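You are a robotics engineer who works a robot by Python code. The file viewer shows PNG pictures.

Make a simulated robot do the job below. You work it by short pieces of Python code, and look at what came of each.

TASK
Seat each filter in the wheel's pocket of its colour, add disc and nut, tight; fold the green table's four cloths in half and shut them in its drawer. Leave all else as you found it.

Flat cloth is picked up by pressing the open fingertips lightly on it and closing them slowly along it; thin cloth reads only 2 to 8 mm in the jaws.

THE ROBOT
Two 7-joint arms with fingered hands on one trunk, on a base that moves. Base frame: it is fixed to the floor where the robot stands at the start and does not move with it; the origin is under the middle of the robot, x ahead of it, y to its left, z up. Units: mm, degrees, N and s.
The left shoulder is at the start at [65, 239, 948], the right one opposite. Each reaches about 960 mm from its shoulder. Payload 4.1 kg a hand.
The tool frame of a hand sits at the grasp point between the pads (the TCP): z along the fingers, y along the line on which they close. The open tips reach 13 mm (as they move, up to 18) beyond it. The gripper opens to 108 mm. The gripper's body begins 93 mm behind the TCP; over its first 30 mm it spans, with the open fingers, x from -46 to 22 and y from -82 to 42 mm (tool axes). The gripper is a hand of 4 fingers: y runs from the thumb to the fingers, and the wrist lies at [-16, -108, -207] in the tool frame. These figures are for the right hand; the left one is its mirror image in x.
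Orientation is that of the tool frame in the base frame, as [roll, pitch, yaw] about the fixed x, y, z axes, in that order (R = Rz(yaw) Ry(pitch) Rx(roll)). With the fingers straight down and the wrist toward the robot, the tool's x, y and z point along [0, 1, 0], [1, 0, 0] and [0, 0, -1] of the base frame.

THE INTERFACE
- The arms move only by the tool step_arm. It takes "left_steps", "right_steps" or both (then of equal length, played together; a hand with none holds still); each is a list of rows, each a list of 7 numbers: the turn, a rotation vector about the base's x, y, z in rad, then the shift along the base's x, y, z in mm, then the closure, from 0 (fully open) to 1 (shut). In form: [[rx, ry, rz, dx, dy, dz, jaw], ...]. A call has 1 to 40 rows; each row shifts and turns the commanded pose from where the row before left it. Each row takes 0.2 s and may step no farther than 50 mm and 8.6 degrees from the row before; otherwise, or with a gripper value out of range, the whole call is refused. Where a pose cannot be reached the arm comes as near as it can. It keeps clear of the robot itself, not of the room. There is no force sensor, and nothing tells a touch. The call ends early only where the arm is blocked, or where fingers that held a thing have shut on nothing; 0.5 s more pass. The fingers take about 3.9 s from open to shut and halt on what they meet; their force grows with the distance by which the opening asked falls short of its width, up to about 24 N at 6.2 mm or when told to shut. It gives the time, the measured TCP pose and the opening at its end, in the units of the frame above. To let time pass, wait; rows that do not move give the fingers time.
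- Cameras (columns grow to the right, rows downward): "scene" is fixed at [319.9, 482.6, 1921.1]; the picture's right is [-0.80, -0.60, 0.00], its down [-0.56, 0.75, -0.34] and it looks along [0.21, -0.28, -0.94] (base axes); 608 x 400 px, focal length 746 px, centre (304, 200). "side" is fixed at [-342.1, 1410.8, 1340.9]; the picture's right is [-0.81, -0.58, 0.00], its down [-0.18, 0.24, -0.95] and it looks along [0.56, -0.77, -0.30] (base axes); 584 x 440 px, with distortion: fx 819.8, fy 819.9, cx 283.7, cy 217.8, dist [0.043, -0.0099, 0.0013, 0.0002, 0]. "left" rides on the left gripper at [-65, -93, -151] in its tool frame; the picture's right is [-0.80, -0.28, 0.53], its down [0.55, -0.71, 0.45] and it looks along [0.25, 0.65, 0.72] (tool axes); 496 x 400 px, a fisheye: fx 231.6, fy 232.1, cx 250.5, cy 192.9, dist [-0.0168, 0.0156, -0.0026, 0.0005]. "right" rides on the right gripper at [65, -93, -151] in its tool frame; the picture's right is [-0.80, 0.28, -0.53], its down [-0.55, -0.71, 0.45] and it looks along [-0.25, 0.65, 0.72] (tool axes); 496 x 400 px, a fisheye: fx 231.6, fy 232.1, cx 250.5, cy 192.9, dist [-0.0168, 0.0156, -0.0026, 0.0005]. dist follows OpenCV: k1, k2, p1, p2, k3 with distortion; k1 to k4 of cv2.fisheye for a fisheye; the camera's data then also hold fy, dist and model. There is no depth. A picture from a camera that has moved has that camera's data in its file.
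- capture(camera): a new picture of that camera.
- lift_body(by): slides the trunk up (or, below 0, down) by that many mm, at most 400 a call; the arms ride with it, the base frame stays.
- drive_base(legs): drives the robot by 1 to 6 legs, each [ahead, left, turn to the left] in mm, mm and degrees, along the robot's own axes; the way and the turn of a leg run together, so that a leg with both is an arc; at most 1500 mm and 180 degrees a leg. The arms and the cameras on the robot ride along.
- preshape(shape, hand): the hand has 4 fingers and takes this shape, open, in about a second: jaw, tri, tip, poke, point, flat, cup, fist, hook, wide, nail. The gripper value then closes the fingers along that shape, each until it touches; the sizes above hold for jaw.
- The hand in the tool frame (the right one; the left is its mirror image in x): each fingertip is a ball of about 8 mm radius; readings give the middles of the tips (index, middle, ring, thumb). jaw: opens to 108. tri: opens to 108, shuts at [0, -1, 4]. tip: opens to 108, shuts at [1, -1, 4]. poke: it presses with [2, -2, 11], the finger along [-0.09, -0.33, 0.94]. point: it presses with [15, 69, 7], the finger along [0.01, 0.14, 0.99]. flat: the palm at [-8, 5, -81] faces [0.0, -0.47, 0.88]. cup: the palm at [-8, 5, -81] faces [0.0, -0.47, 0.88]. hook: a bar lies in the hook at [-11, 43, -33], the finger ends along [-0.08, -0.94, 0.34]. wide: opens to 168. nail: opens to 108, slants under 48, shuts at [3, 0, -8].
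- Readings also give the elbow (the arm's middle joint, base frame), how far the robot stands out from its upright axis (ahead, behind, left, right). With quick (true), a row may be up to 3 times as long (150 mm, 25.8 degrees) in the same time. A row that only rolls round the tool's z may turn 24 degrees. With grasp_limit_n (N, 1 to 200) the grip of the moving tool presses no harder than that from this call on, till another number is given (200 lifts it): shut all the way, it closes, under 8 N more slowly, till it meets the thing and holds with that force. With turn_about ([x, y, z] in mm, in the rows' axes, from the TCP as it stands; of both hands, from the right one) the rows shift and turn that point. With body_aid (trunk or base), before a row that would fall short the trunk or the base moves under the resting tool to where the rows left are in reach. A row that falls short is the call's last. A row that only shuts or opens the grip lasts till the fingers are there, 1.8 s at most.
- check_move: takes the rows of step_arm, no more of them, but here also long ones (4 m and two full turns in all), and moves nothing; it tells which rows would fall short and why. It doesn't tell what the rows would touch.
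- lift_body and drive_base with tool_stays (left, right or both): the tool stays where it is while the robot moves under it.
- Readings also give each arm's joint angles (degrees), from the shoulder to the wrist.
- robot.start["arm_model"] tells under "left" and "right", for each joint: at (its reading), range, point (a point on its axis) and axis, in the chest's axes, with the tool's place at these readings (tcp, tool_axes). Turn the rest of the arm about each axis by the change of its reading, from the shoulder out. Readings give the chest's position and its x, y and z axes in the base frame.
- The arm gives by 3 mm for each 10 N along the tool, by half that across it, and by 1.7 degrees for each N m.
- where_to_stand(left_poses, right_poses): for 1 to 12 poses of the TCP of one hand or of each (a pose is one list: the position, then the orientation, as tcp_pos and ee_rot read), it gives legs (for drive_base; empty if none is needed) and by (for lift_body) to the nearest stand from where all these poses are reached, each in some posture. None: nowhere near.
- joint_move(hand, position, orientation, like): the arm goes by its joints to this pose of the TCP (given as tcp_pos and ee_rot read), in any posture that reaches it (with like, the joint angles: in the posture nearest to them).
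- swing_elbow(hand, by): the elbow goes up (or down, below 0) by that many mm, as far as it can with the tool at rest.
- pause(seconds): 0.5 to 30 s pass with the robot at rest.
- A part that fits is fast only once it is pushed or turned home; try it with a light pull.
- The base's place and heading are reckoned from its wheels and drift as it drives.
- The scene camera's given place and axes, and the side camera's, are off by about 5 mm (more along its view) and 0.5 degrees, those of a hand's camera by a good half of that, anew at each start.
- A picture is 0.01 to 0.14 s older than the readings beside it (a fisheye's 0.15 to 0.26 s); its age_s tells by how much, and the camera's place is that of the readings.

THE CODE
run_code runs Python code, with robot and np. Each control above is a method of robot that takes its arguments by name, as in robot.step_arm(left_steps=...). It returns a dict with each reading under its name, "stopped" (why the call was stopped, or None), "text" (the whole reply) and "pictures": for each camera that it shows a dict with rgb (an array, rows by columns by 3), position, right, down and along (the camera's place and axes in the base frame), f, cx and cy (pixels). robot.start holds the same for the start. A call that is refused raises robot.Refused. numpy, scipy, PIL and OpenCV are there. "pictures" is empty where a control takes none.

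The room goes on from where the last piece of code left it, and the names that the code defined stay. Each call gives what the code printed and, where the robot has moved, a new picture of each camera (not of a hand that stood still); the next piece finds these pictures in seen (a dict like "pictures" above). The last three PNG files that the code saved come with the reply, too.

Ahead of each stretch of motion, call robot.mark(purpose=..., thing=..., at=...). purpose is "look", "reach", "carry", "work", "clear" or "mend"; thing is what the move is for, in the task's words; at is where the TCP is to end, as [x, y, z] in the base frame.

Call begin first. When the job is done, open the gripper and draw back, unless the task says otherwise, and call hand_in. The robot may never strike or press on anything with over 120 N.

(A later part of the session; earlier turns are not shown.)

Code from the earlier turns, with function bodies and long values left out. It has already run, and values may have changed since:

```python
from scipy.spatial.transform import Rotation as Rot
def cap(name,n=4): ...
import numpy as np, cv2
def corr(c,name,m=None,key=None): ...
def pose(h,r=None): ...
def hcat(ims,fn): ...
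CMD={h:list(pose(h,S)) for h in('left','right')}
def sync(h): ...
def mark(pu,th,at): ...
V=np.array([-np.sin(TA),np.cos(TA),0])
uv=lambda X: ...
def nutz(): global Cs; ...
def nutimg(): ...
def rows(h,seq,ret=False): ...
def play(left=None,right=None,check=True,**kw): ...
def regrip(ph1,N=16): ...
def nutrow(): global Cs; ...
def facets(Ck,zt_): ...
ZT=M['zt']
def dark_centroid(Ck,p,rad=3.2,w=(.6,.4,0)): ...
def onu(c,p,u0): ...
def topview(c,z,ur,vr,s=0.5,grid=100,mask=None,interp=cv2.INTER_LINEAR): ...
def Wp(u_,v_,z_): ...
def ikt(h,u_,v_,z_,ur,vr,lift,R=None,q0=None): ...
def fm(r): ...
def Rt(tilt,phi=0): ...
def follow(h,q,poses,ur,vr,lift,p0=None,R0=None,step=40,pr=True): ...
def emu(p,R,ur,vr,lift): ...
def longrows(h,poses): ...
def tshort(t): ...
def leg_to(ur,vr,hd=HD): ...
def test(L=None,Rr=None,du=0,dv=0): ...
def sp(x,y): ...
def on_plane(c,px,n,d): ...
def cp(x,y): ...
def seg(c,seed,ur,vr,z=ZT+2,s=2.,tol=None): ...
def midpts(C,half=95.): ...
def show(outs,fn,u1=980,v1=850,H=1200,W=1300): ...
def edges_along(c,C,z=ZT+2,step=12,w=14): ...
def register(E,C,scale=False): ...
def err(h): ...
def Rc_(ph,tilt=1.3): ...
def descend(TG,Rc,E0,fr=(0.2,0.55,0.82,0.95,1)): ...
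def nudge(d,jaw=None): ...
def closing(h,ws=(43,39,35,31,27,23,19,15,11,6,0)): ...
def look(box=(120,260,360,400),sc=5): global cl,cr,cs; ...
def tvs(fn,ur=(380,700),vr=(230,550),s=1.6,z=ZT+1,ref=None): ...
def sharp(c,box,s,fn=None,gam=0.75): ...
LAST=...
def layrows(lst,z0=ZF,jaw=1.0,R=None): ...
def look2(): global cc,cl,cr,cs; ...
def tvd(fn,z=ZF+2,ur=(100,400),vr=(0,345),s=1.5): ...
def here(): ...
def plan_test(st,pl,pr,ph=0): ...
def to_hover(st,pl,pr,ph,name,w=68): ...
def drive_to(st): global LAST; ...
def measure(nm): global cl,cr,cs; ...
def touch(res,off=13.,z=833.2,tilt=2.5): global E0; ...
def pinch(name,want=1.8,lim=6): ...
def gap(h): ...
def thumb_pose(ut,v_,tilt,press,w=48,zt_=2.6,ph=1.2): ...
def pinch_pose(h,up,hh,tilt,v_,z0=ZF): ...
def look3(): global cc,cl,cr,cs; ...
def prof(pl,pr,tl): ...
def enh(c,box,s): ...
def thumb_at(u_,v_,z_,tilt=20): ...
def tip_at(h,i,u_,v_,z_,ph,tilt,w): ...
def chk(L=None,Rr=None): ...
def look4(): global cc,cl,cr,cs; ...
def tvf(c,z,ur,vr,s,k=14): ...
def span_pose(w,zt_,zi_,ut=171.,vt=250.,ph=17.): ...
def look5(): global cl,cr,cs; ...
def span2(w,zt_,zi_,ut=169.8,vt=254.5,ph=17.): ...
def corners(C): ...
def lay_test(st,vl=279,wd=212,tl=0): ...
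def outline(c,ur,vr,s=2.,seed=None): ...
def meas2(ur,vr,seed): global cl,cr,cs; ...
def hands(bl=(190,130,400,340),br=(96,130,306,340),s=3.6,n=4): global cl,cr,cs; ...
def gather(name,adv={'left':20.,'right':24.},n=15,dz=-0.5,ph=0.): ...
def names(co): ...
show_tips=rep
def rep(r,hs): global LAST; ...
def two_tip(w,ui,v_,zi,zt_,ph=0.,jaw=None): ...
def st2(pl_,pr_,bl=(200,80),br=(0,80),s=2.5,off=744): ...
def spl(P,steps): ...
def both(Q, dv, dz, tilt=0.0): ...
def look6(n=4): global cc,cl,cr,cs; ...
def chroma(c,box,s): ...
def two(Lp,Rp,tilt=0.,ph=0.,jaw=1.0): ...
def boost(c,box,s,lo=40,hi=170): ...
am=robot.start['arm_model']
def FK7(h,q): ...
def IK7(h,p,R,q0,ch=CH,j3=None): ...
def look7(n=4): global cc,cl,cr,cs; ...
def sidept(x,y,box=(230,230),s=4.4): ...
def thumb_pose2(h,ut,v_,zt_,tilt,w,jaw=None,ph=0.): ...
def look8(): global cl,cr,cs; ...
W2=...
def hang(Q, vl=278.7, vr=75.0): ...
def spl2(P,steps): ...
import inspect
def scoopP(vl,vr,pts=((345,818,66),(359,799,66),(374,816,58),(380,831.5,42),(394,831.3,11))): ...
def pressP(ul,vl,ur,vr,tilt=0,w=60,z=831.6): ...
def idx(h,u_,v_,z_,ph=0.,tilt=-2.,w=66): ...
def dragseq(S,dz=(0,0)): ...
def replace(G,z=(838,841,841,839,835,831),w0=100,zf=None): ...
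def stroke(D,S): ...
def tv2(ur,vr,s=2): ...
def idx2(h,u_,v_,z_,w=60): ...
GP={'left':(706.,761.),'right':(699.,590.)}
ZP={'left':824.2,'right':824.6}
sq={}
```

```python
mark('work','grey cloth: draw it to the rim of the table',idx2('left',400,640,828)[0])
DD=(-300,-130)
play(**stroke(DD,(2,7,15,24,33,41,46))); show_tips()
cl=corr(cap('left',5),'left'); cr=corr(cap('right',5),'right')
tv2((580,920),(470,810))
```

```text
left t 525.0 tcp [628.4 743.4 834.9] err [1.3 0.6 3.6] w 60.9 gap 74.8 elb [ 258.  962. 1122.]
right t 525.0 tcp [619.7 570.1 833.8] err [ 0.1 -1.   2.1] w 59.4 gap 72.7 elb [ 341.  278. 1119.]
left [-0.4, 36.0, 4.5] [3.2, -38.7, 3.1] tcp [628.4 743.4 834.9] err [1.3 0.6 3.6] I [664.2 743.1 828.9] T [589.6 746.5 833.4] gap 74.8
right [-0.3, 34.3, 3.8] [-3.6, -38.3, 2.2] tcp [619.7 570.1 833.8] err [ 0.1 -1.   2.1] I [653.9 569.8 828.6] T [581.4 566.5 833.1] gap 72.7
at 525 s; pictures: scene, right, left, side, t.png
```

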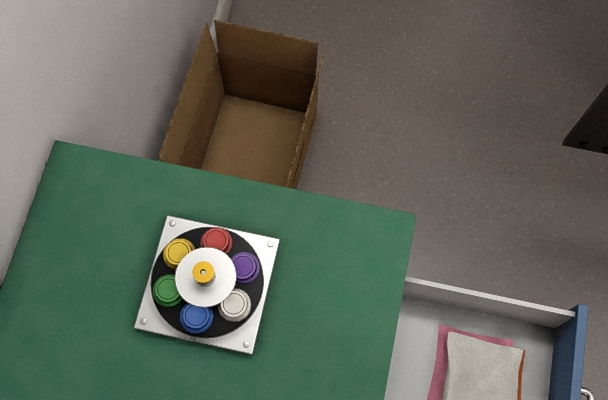

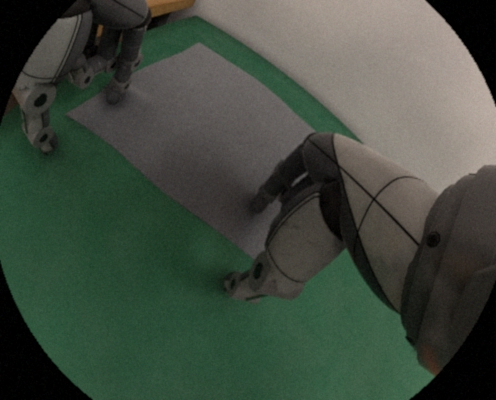

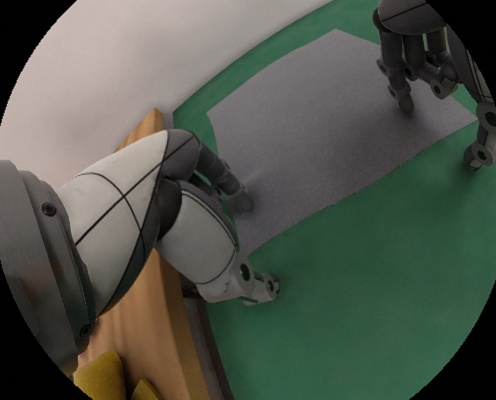

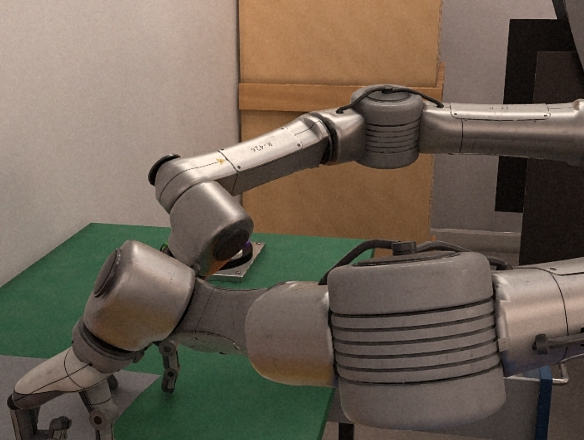

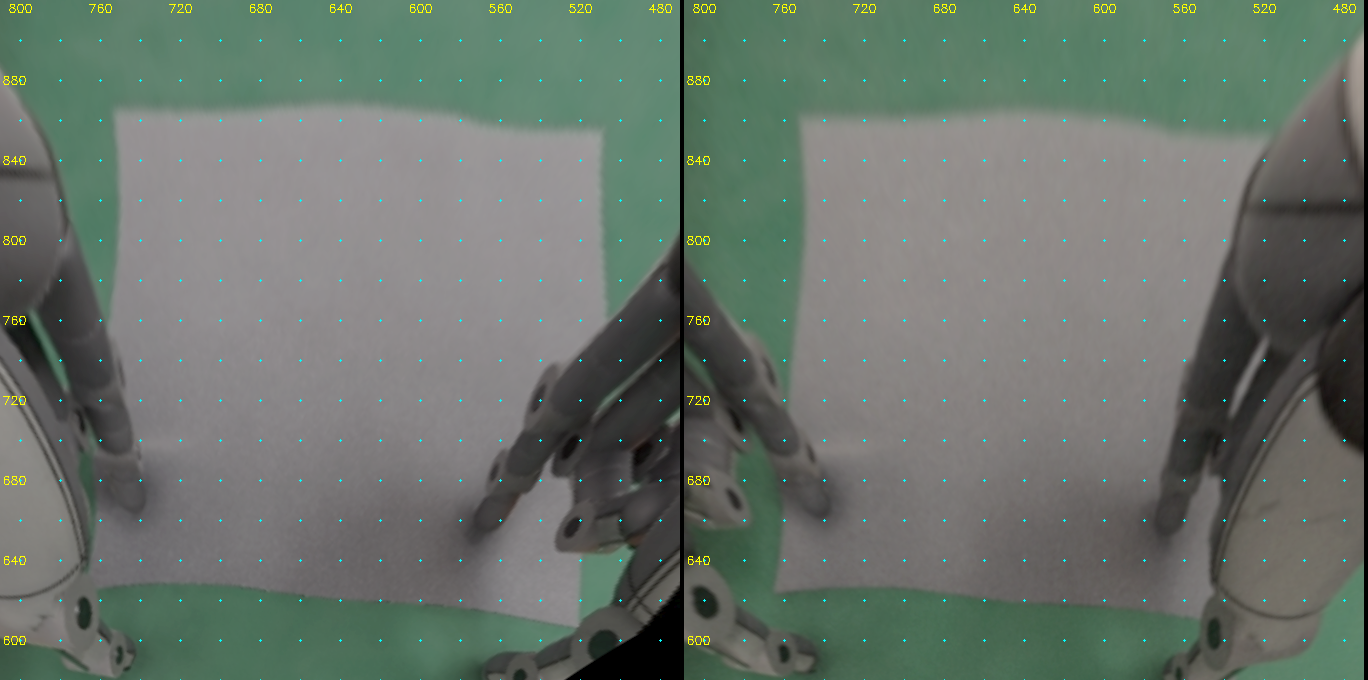

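```python
def idxnow(h,w=60): return uv(CMD[h][0]+CMD[h][1]@np.array([0.7*(1 if h=='right' else -1),w/2+7.1,5.2]))
def stroke2(D,steps):
    f=np.cumsum(steps)/np.sum(steps); sq={}
    for h in D:
        a=idxnow(h); sq[h]=[idx2(h,a[0]+D[h][0]*x,a[1]+D[h][1]*x,ZP[h]) for x in f]
    return sq
ZP={'left':824.2,'right':824.2}
play(**stroke2({'left':(-135,-68),'right':(-124,-68)},[3,7,10]+[12]*10+[8,4])); show_tips()
cl=corr(cap('left',5),'left'); cr=corr(cap('right',5),'right')
tv2((440,780),(400,740))
```

```text
left t 528.5 tcp [493.1 675.9 834.7] err [0.9 0.9 3.4] w 60.5 gap 74.6 elb [ 237.  988. 1123.]
right t 528.5 tcp [495.6 502.6 834.5] err [-0.2 -0.6  3.2] w 60.7 gap 73.9 elb [ 329.  175. 1151.]
left [-0.7, 35.8, 4.4] [3.2, -38.7, 3.1] tcp [493.1 675.9 834.7] err [0.9 0.9 3.4] I [528.7 675.3 828.7] T [454.3 678.9 833.3] gap 74.6
right [-0.1, 35.5, 4.2] [-3.6, -38.3, 2.2] tcp [495.6 502.6 834.5] err [-0.2 -0.6  3.2] I [530.9 502.5 828.9] T [457.3 499.  833.8] gap 73.9
at 528 s; pictures: scene, right, left, side, t.png
```

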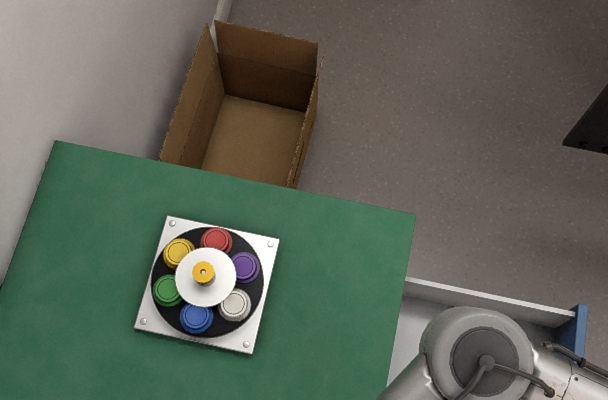

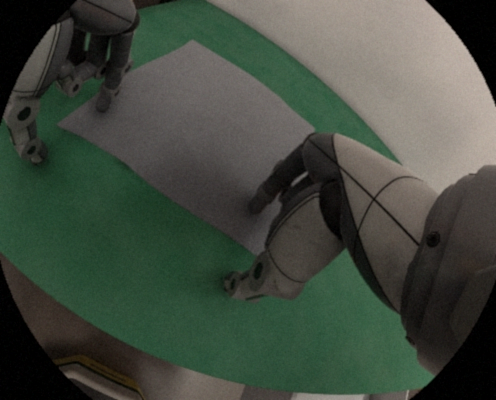

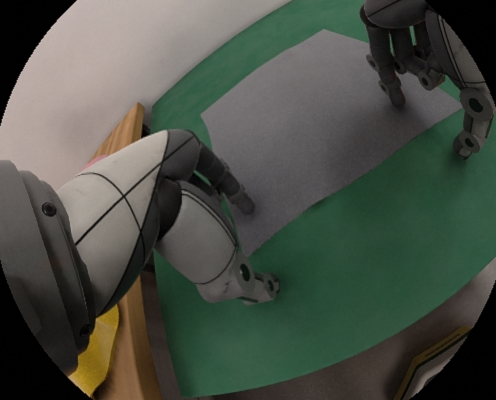

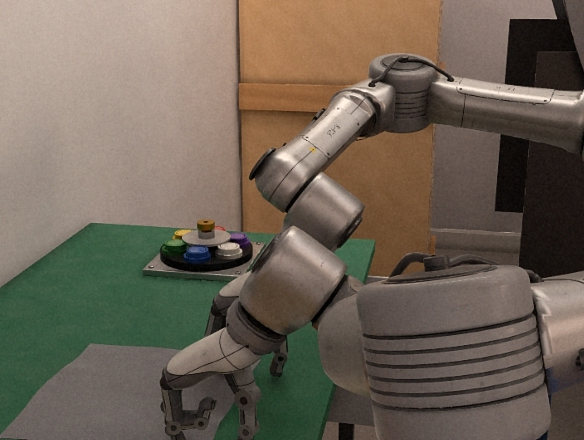

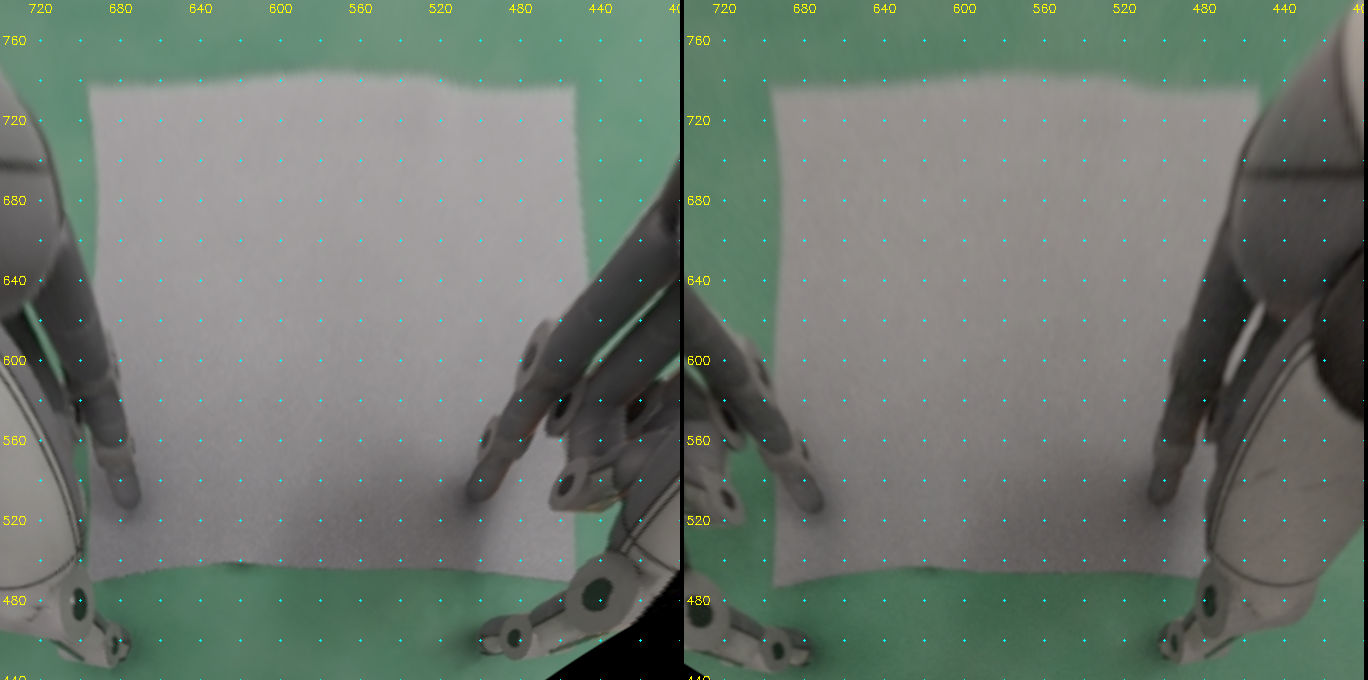

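```python
def rim_fit(c,vr,ur=(350,420),z=ZT):
    d=dict(c); d['rgb']=c['f32'].astype(np.float32); s=4.
    im=topview(d,z,ur,vr,s=s,grid=0,interp=cv2.INTER_CUBIC); g=(im[...,1]-im[...,0]); out=[]
    for v_ in np.arange(vr[1]-10,vr[0],-20):
        x=int((vr[1]-v_)*s); p=g[:,max(0,x-20):x+20].mean(1); hi=np.median(p[:40]); lo=np.median(p[-40:])
        k=np.argmax(p<(hi+lo)/2); out.append((int(v_),round(ur[1]-k/s,1)))
    return out
print(rim_fit(cl,(400,740))); print(rim_fit(cr,(300,680)))
tv2((340,520),(380,740),s=2)
```

```text
[(730, np.float64(381.5)), (710, np.float64(381.8)), (690, np.float64(382.0)), (670, np.float64(382.0)), (650, np.float64(382.0)), (630, np.float64(382.2)), (610, np.float64(382.5)), (590, np.float64(382.8)), (570, np.float64(382.8)), (550, np.float64(383.2)), (530, np.float64(383.8)), (510, np.float64(404.2)), (490, np.float64(418.0)), (470, np.float64(420.0)), (450, np.float64(420.0)), (430, np.float64(420.0)), (410, np.float64(420.0))]
[(670, np.float64(393.8)), (650, np.float64(381.0)), (630, np.float64(381.2)), (610, np.float64(381.2)), (590, np.float64(381.5)), (570, np.float64(381.5)), (550, np.float64(381.8)), (530, np.float64(382.0)), (510, np.float64(382.2)), (490, np.float64(383.0)), (470, np.float64(383.2)), (450, np.float64(383.2)), (430, np.float64(383.8)), (410, np.float64(383.8)), (390, np.float64(384.5)), (370, np.float64(384.8)), (350, np.float64(384.8)), (330, np.float64(385.2)), (310, np.float64(385.5))]
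at 528 s; pictures: t.png
```

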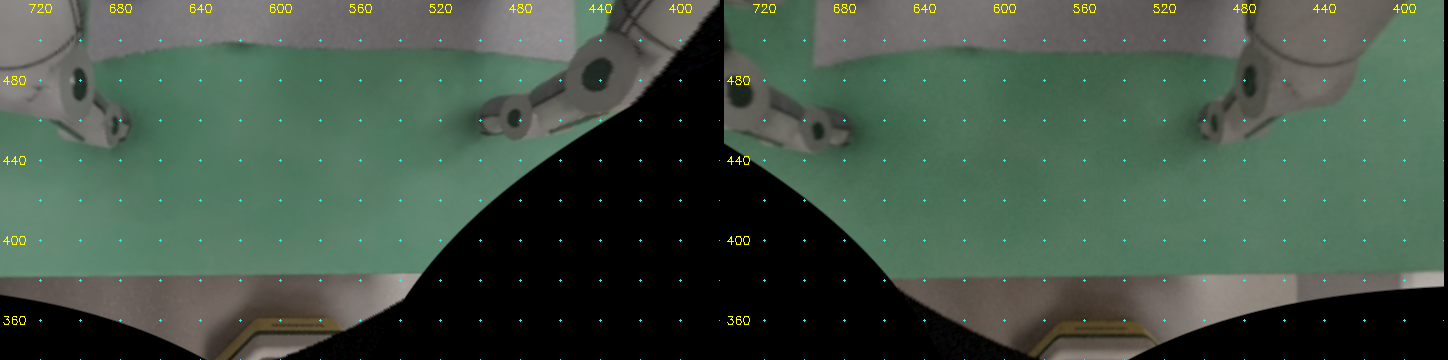

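```python
mark('work','grey cloth: draw it to the rim of the table',idx2('left',404,600,828)[0])
st_=[3,7,10]+[12]*9+[9,6,3]; f=np.cumsum(st_)/np.sum(st_); g=np.interp(f,[0,0.7,0.85,1],[0,0.88,0.985,1]); sq={}
for h,du_ in (('left',-125.),('right',-124.5)):
    a=idxnow(h); sq[h]=[idx2(h,a[0]+du_*x,a[1]-72*y,ZP[h]) for x,y in zip(f,g)]
play(**sq); show_tips()
cl=corr(cap('left',5),'left'); cr=corr(cap('right',5),'right')
tv2((320,660),(330,670))
```

```text
left t 532.0 tcp [368.3 602.7 834.7] err [ 1.5 -0.1  3.4] w 62.9 gap 76.4 elb [ 264.  956. 1105.]
right t 532.0 tcp [371.7 429.8 834.1] err [ 0.6 -1.   2.8] w 60.1 gap 74.9 elb [ 304.  105. 1167.]
left [-0.8, 37.6, 3.9] [3.2, -38.7, 3.1] tcp [368.3 602.7 834.7] err [ 1.5 -0.1  3.4] I [405.7 602.  829.2] T [329.5 605.7 833.3] gap 76.4
right [-1.3, 36.5, 4.2] [-3.6, -38.3, 2.2] tcp [371.7 429.8 834.1] err [ 0.6 -1.   2.8] I [408.  428.5 828.4] T [333.4 426.3 833.4] gap 74.9
at 532 s; pictures: scene, right, left, side, t.png
```

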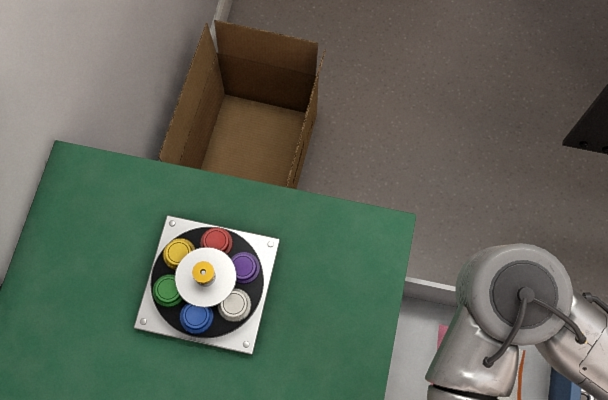

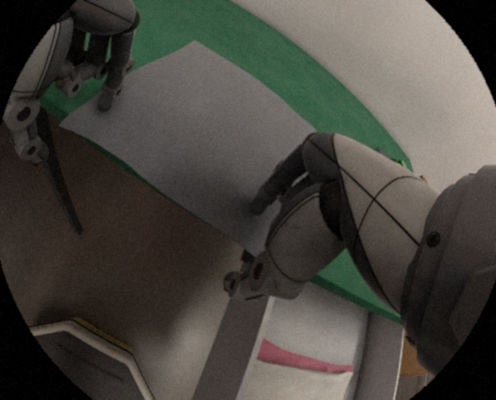

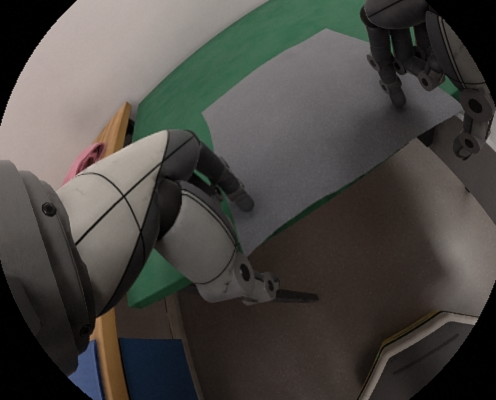

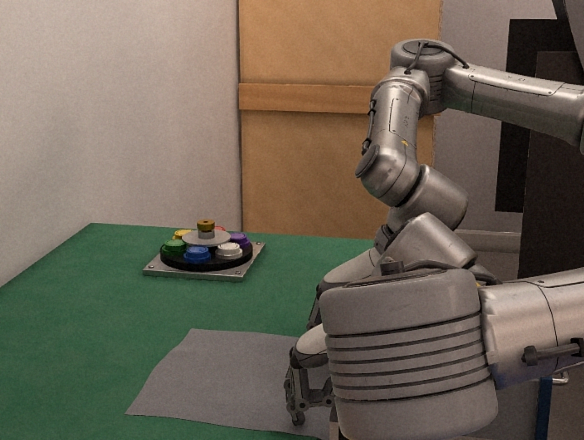

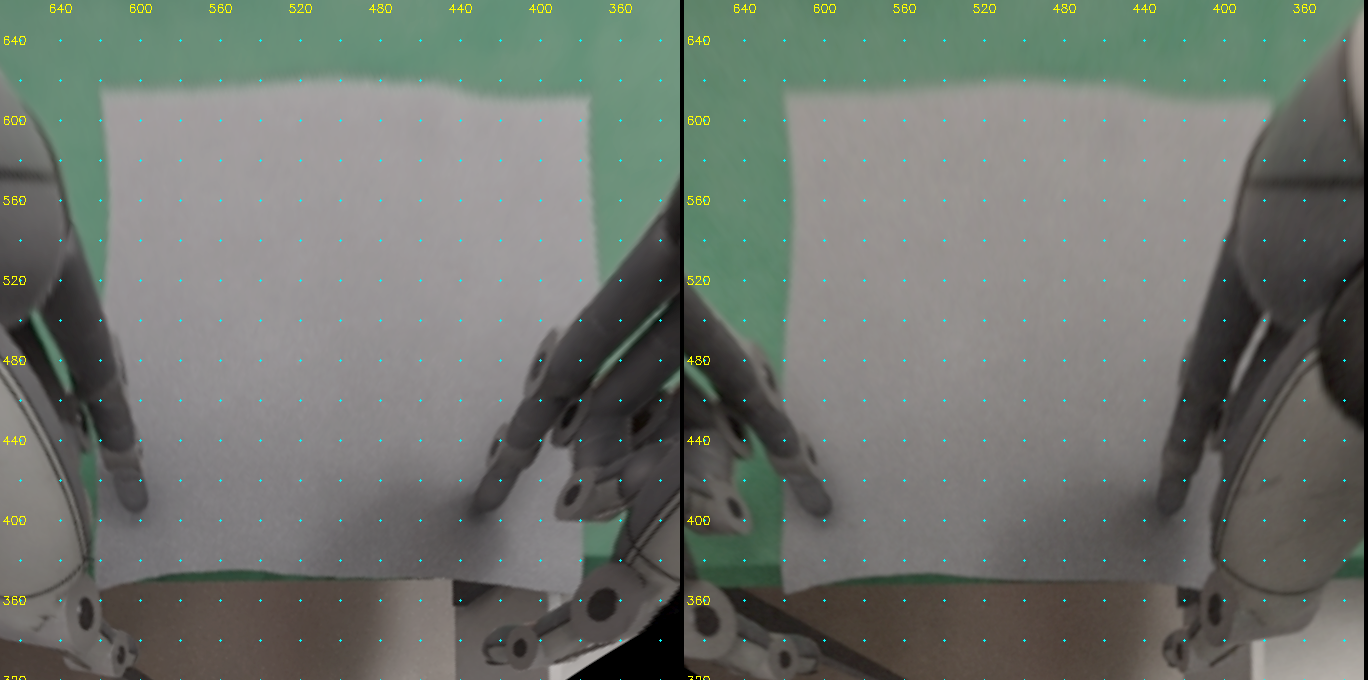

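```python
vl,vr=600.,400.
W1=[(345,818,66),(347,807,66),(352,800.5,66),(359,799,66),(366,799,66),(371,799.5,66),(373,802,66),(373.3,806,65),(373.6,811,62),(374,816,58),(374.4,821,54),(375,825.5,50),(377,829.5,46),(380,831.5,42)]
for lift in ([(404,880,21),(410,950,14),(430,1020,7),(450,1060,3)],[(410,880,21),(435,950,14),(465,1020,7),(485,1060,3)]):
    L=[thumb_pose2('left',338,vl,835,10,62)[:2]]+[thumb_pose2('left',a,vl,b,24.5,w)[:2] for a,b,w in ((345,818,66),(359,799,66),(380,831.5,42),(394,831.3,11))]
    R_=[thumb_pose2('right',338,vr,835,10,62)[:2]]+[thumb_pose2('right',a,vr,b,24.5,w)[:2] for a,b,w in ((345,818,66),(359,799,66),(380,831.5,42),(394,831.3,11))]
    s=hang(lift,vl,vr); L+=[x[:2] for x in s['left']]; R_+=[x[:2] for x in s['right']]
    print(test(L,R_))
print(LAST['right_joint angles'],LAST['left_joint angles'])
print({h:am[h]['range'] for h in am})
try: print(W2)
except Exception as e: print(e)
```

```text
every row is in reach
every row is in reach
[91.2, 47.7, -87.1, 122.8, -123.5, 79.4, -79.1] [78.1, 56.4, -91.5, 143.4, 39.4, -85.9, 110.2]
{'left': [[-66.0, 170.0], [-23.0, 147.0], [-147.0, 147.0], [2.0, 144.0], [-164.0, 164.0], [-115.0, 115.0], [-172.0, 172.0]], 'right': [[-66.0, 170.0], [-23.0, 147.0], [-147.0, 147.0], [2.0, 144.0], [-164.0, 164.0], [-115.0, 115.0], [-172.0, 172.0]]}
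[(383, 831.5, 38), (386, 831.3, 34), (388.5, 831.3, 30), (390.5, 831.3, 26), (392, 831.3, 22), (393, 831.3, 18), (393.7, 831.3, 14.5), (394.2, 831.3, 11)]
at 532 s; pictures: scene, side
```

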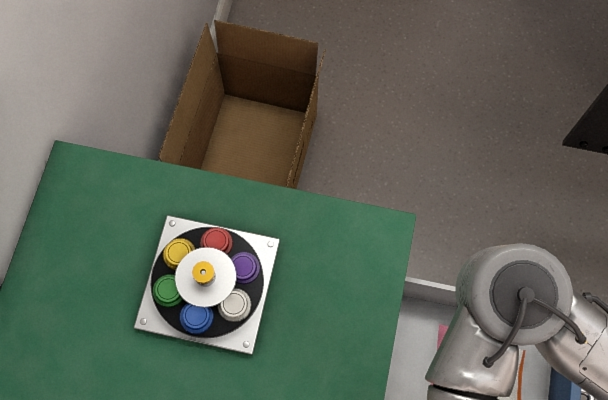

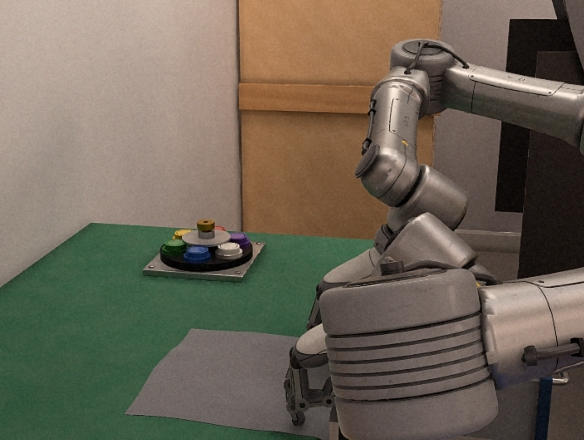

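```python
mark('reach','grey cloth: its overhanging edge',thumb_pose2('left',359,600,799,24.5,66)[0])
sq={}
a=idxnow('left'); b=idxnow('right')
sq['left']=[idx2('left',a[0]-2.5,a[1],824.4),idx2('left',a[0]-2.5,a[1],831)]+[tip_at('left',0,x,600,z,0.,t,w) for x,z,t,w in ((405,841,0,63),(411,850,4,66),(414,853,6,66))]
sq['right']=[idx2('right',b[0],b[1],826),idx2('right',b[0],b[1],833)]+[tip_at('right',0,x,v_,z,0.,t,w) for x,v_,z,t,w in ((409,422,843,0,63),(413,407,851,4,66),(415,400,853,6,66))]
play(**sq); show_tips()
assert not LAST['stopped']
lg=leg_to(-316,309,hd=LAST['robot x, y, heading'][2]); print(lg)
r=robot.drive_base(legs=[lg],tool_stays='both'); LAST=r
print(r['stopped'],r['t'],np.round(here(),1),r['chest position'])
for h in ('left','right'): print(h,uv(pose(h)[0]).round(1),err(h).round(1),r[h+'_joint angles'],uv(np.array(r[h+'_elbow'])).round())
cl=corr(cap('left',5),'left'); cr=corr(cap('right',5),'right')
tv2((320,660),(330,670))
```

```text
left t 534.2 tcp [374.3 599.4 853.2] err [ 1.2 -0.9 -0.8] w 66.0 gap 83.6 elb [228. 935. 926.]
right t 534.2 tcp [372.5 395.7 853.9] err [-0.5 -4.1 -0.1] w 67.1 gap 81.5 elb [ 287.   78. 1181.]
left [-0.4, 41.4, 3.7] [3.6, -42.1, 3.9] tcp [374.3 599.4 853.2] err [ 1.2 -0.9 -0.8] I [415.8 598.7 853.8] T [332.8 603.2 844.9] gap 83.6
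right [0.6, 39.8, 3.8] [-4.2, -41.5, 2.6] tcp [372.5 395.7 853.9] err [-0.5 -4.1 -0.1] I [412.5 396.3 854.2] T [331.5 391.5 847. ] gap 81.5
[-181.7, -183.1, 0.0]
None 539.8 [-317.   304.1   24.4] [-411.8, 154.6, 1087.1]
left [370.8 601.3 852.6] [-2.7 -0.5 -1.4] [46.4, 62.0, -47.9, 114.8, 38.4, -71.2, 61.1] [-13. 842. 994.]
right [370.  398.1 853.9] [-3.7 -2.9 -0.1] [94.4, 24.4, -84.3, 79.3, -125.2, 71.1, -96.2] [ 157.   70. 1146.]
at 540 s; pictures: scene, right, left, side, t.png
```

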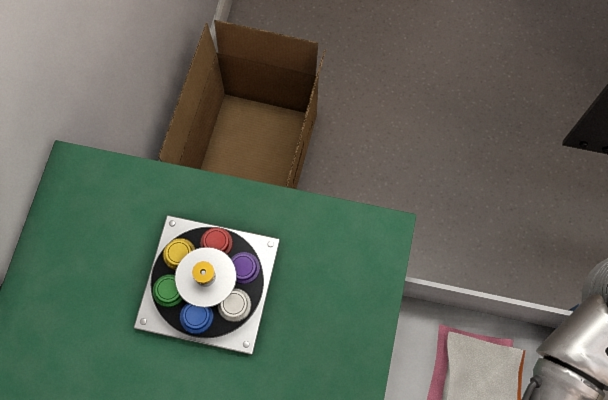

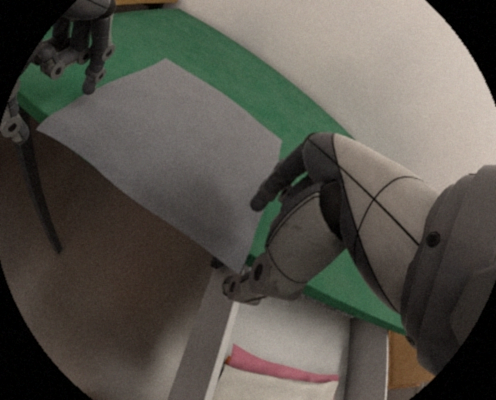

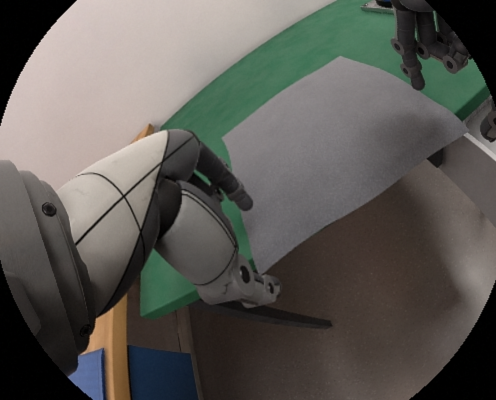

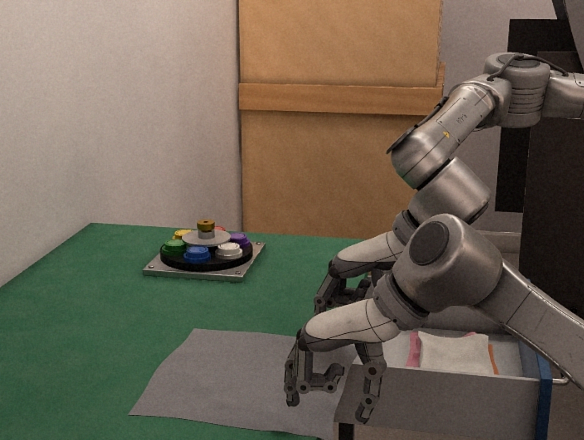

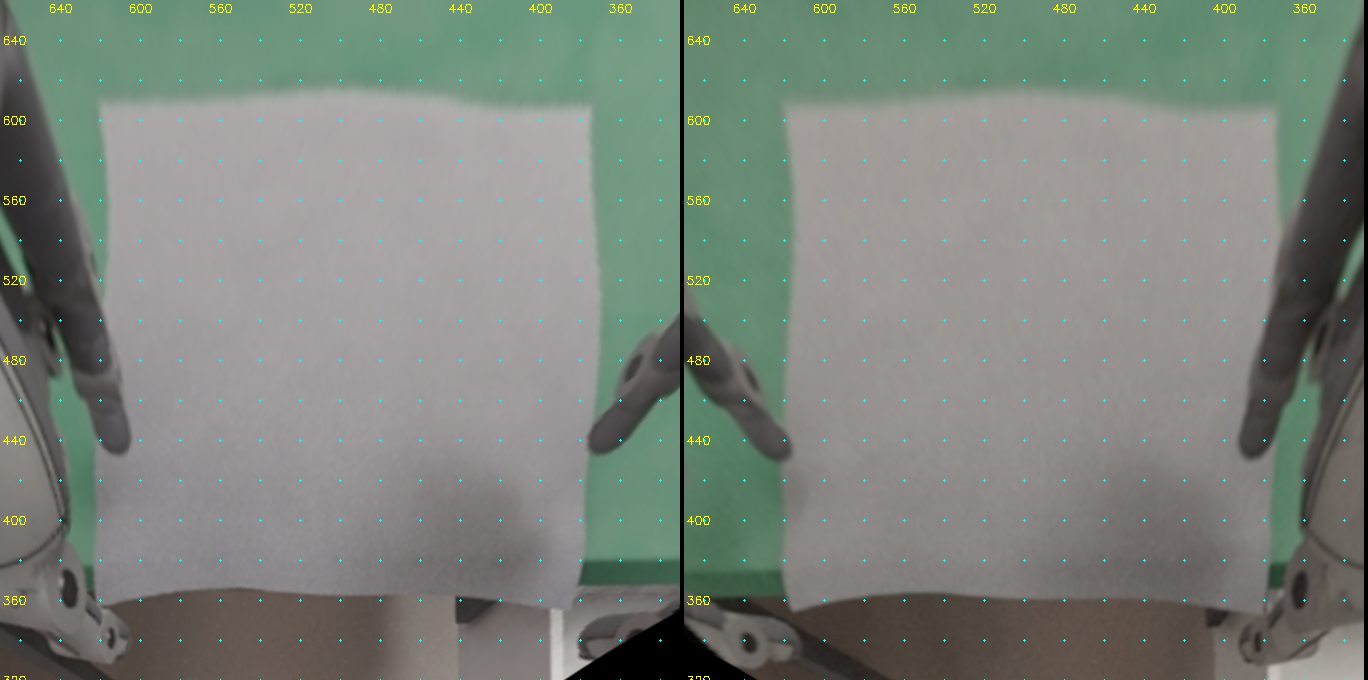

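```python
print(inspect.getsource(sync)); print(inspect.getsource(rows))
hcat([(255*(topview(cl,851,(-200,1000),(780,1300),s=0.7,grid=100)/255.)**0.7).astype(np.uint8)],'a.png')
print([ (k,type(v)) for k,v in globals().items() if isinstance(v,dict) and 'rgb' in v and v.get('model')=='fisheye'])
```

```text
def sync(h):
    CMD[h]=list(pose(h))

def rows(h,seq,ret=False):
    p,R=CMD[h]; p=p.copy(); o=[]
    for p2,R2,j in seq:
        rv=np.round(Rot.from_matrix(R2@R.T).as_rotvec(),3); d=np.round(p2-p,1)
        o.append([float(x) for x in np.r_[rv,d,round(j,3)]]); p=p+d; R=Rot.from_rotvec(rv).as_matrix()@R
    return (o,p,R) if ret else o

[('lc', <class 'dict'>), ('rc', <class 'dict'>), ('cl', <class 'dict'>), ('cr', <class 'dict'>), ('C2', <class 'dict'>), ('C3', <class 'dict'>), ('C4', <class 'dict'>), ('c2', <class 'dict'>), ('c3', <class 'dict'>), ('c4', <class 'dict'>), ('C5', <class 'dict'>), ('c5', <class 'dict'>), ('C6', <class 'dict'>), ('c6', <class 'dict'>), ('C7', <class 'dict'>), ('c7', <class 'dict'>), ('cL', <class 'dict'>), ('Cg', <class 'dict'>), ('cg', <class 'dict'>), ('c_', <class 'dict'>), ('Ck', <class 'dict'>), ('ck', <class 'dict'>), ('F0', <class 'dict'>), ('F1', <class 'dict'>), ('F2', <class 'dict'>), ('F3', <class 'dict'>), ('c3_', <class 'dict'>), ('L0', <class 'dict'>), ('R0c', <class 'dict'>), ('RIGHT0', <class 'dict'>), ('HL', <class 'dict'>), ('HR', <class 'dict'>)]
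at 540 s; pictures: a.png
```

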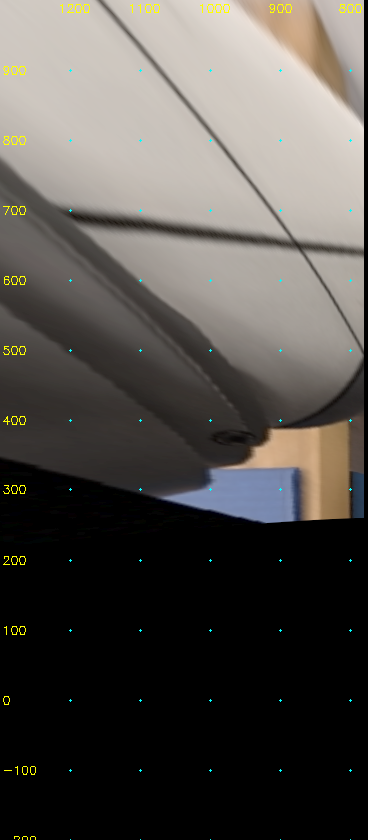

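```python
p1,R1=pose('left'); p0_=Wp(368.3,602.7,834.7); R0_=Rt(-3.)
Q=R0_@R1.T; c0=dict(cl); c0['position']=p0_+Q@(np.array(cl['position'])-p1)
for k in ('right','down','along'): c0[k]=Q@np.array(cl[k])
print('before',on_plane(c0,(94,340),np.array([0,0,1.]),853).round(),'now',on_plane(cl,(104,348),np.array([0,0,1.]),853).round())
mark('reach','grey cloth: its overhanging edge',thumb_pose2('left',359,600,799,24.5,66)[0])
r=robot.swing_elbow(hand='left',by=130); LAST=r
print(r['stopped'],r['t'])
for h in ('left','right'): sync(h); print(h,uv(pose(h)[0]).round(1),r[h+'_joint angles'],uv(np.array(r[h+'_elbow'])).round())
cl=corr(cap('left',6),'left'); cr=corr(cap('right',6),'right')
hcat([(255*(topview(c,ZT,(340,420),(320,700),s=4,grid=10)/255.)**0.65).astype(np.uint8) for c in (cl,)],'a.png')
hcat([(255*(topview(c,ZT,(340,420),(320,700),s=4,grid=10)/255.)**0.65).astype(np.uint8) for c in (cr,)],'b.png')
```

```text
before [340. 875. 853.] now [331. 867. 853.]
None 541.3
left [371.2 601.3 852.4] [72.2, 73.0, -86.3, 115.7, 38.9, -53.5, 81.0] [  -1.  850. 1123.]
right [370.5 397.9 853.7] [94.3, 24.4, -84.4, 79.3, -125.4, 71.1, -96.1] [ 157.   70. 1147.]
at 541 s; pictures: scene, side, a.png, b.png
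```

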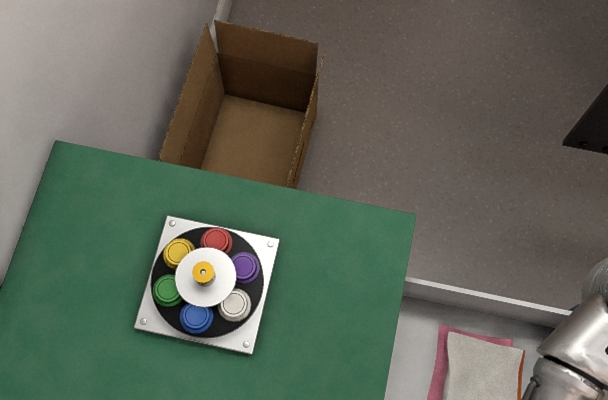

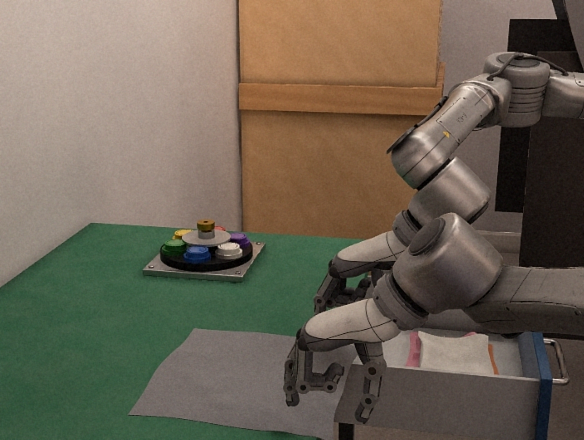

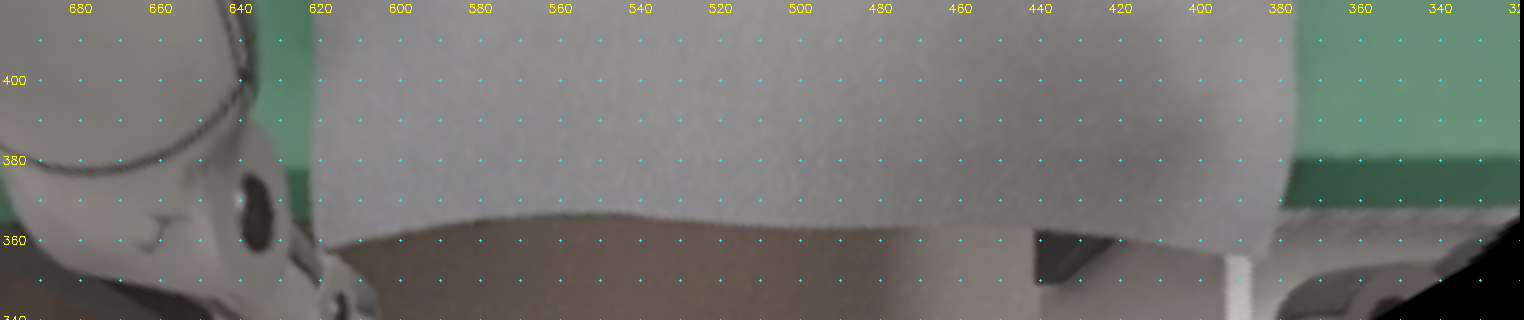

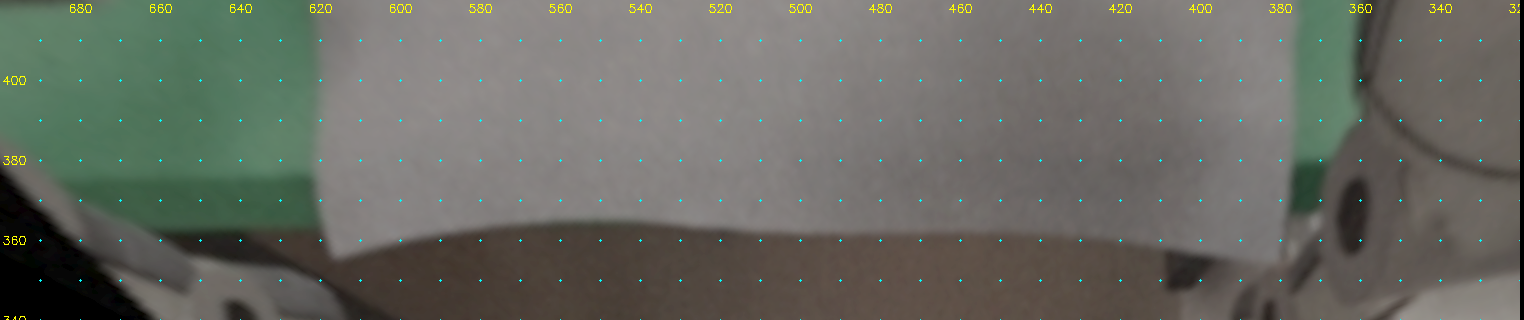

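```python
SH={'left':-7.,'right':-4.3}; VV={'left':600.,'right':398.5}; OFF={'left':np.zeros(3),'right':np.zeros(3)}
def sc(h,a,b,w,tilt=24.5,jaw=None):
    p,R_,j=thumb_pose2(h,a+SH[h],VV[h],b,tilt,w,jaw); return (p-OFF[h],R_,j)
sq={h:[sc(h,338,841,66,10.5),sc(h,341,833,66,17),sc(h,343.5,824,66,22.5),sc(h,345,815,66),sc(h,347,806,66),sc(h,352,800.5,66),sc(h,357,799,66)] for h in SH}
play(**sq); show_tips()
for h in SH: print(h,Rot.from_matrix(pose(h)[1]@CMD[h][1].T).as_rotvec(degrees=True).round(2),LAST[h+'_joint angles'])
look8()
```

```text
left t 543.8 tcp [385.6 599.  820. ] err [-0.2 -1.1  1.2] w 66.0 gap 83.6 elb [ -18.  859. 1053.]
right t 543.8 tcp [388.6 396.9 819.3] err [ 0.4 -1.6  0.5] w 67.1 gap 81.5 elb [ 159.   87. 1125.]
left [-0.4, 41.4, 3.7] [3.6, -42.1, 3.9] tcp [385.6 599.  820. ] err [-0.2 -1.1  1.2] I [424.8 598.7 833.7] T [348.9 602.6 799.1] gap 83.6
right [0.6, 39.8, 3.8] [-4.2, -41.5, 2.6] tcp [388.6 396.9 819.3] err [ 0.4 -1.6  0.5] I [426.4 397.4 832.3] T [352.  392.7 799.7] gap 81.5
left [0.04 0.12 0.1 ] [56.5, 70.2, -81.6, 113.0, 1.6, -51.6, 99.1]
right [0.08 0.06 0.02] [92.6, 21.0, -92.1, 86.6, -149.8, 74.9, -76.3]
at 544 s; pictures: scene, right, left, side, h.png, a.png
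```

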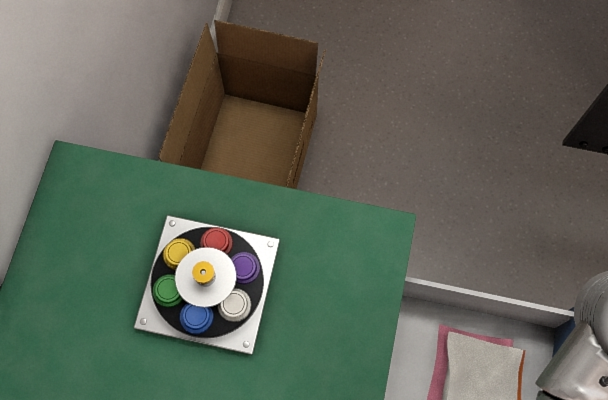

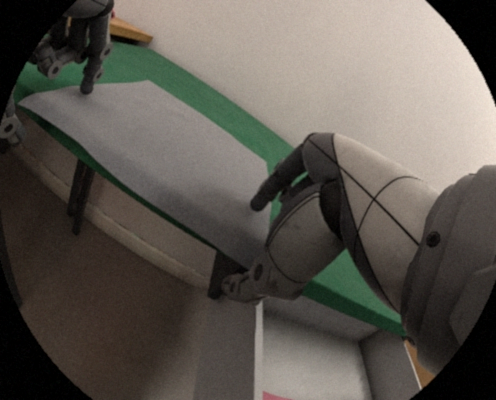

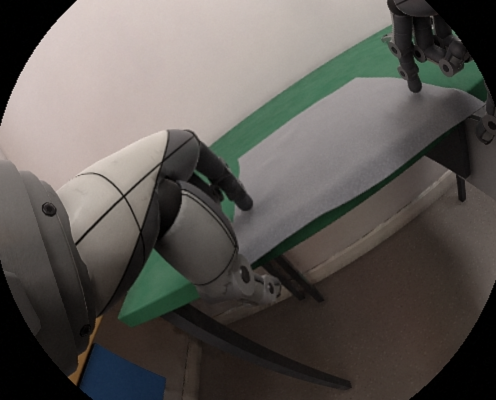

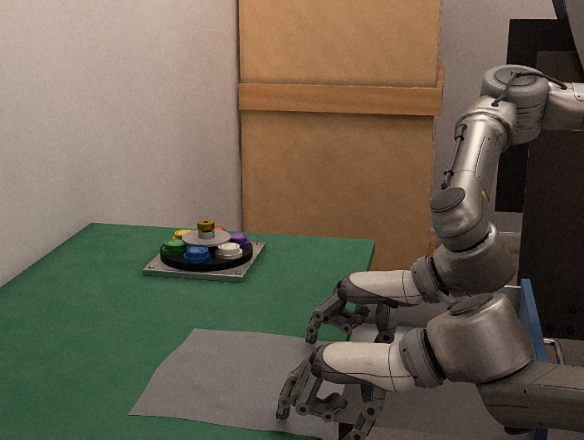

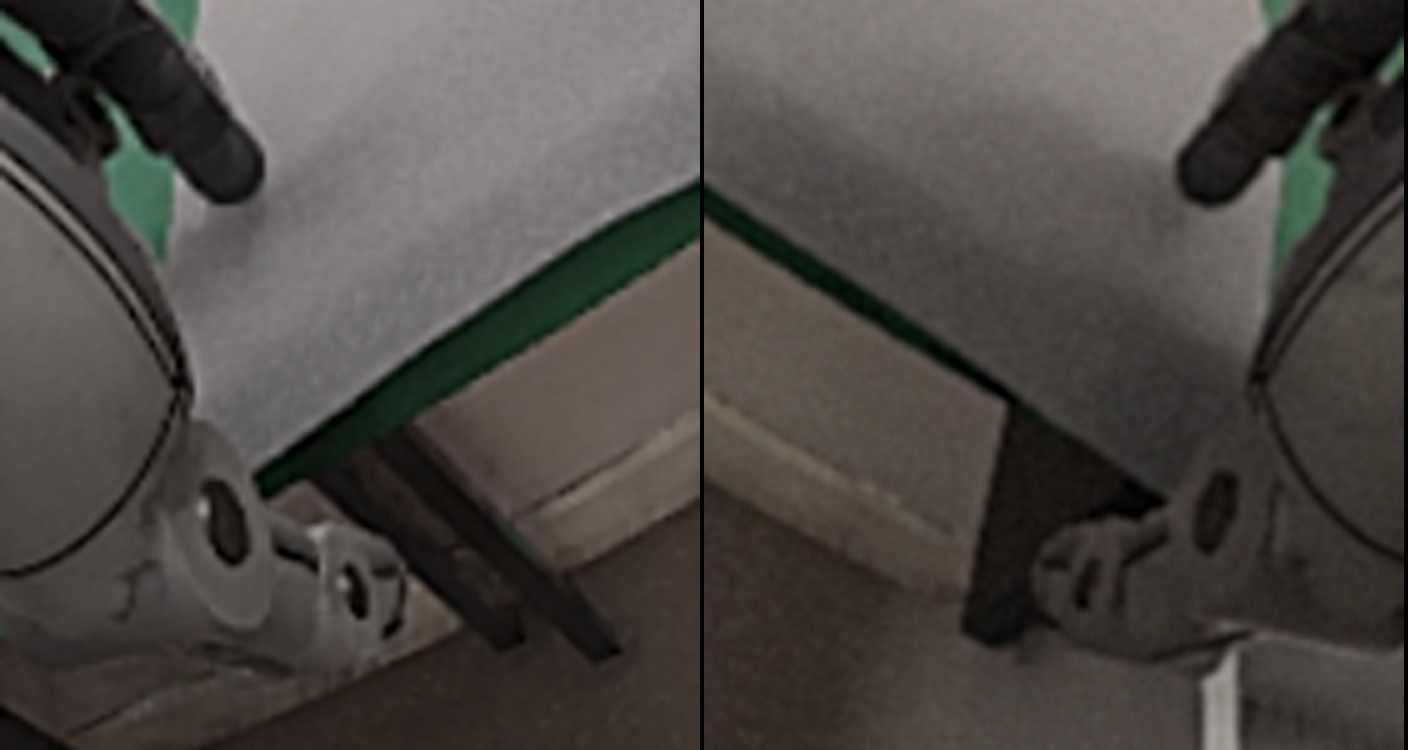

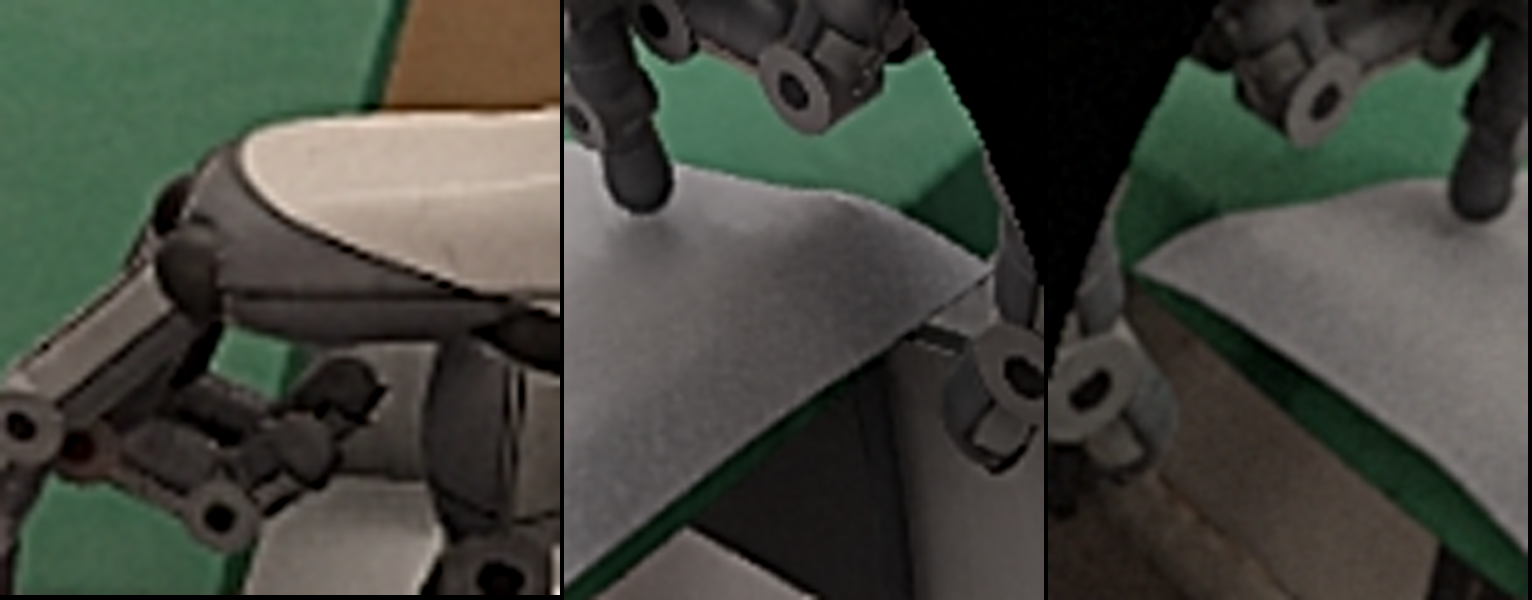

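```python
hcat([(255*(topview(c,ZT,(320,400),(320,700),s=4,grid=10)/255.)**0.6).astype(np.uint8) for c in (cl,)],'a.png')
hcat([(255*(topview(c,ZT,(320,400),(320,700),s=4,grid=10)/255.)**0.6).astype(np.uint8) for c in (cr,)],'b.png')
print(uv(np.array(cl['position'])),uv(np.array(cr['position'])))
print('L corner',on_plane(cr,(17.8,104.4),V,620.5),'R corner',on_plane(cl,(485.2,104),V,378))
for h,p,t in (('left',(371.2,601.3,852.4),6),('right',(370.5,397.9,853.7),6)):
    print(uv(Wp(*p)+Rt(t)@np.array([-65 if h=='left' else 65,-93,-151])))
```

```text
[242.52 536.61 918.49] [240.14 459.75 917.67]
L corner [360.67 620.5  814.46] R corner [359.19 378.   815.74]
[262.93 536.3  992.85]
[262.23 462.9  994.15]
at 544 s; pictures: a.png, b.png
```

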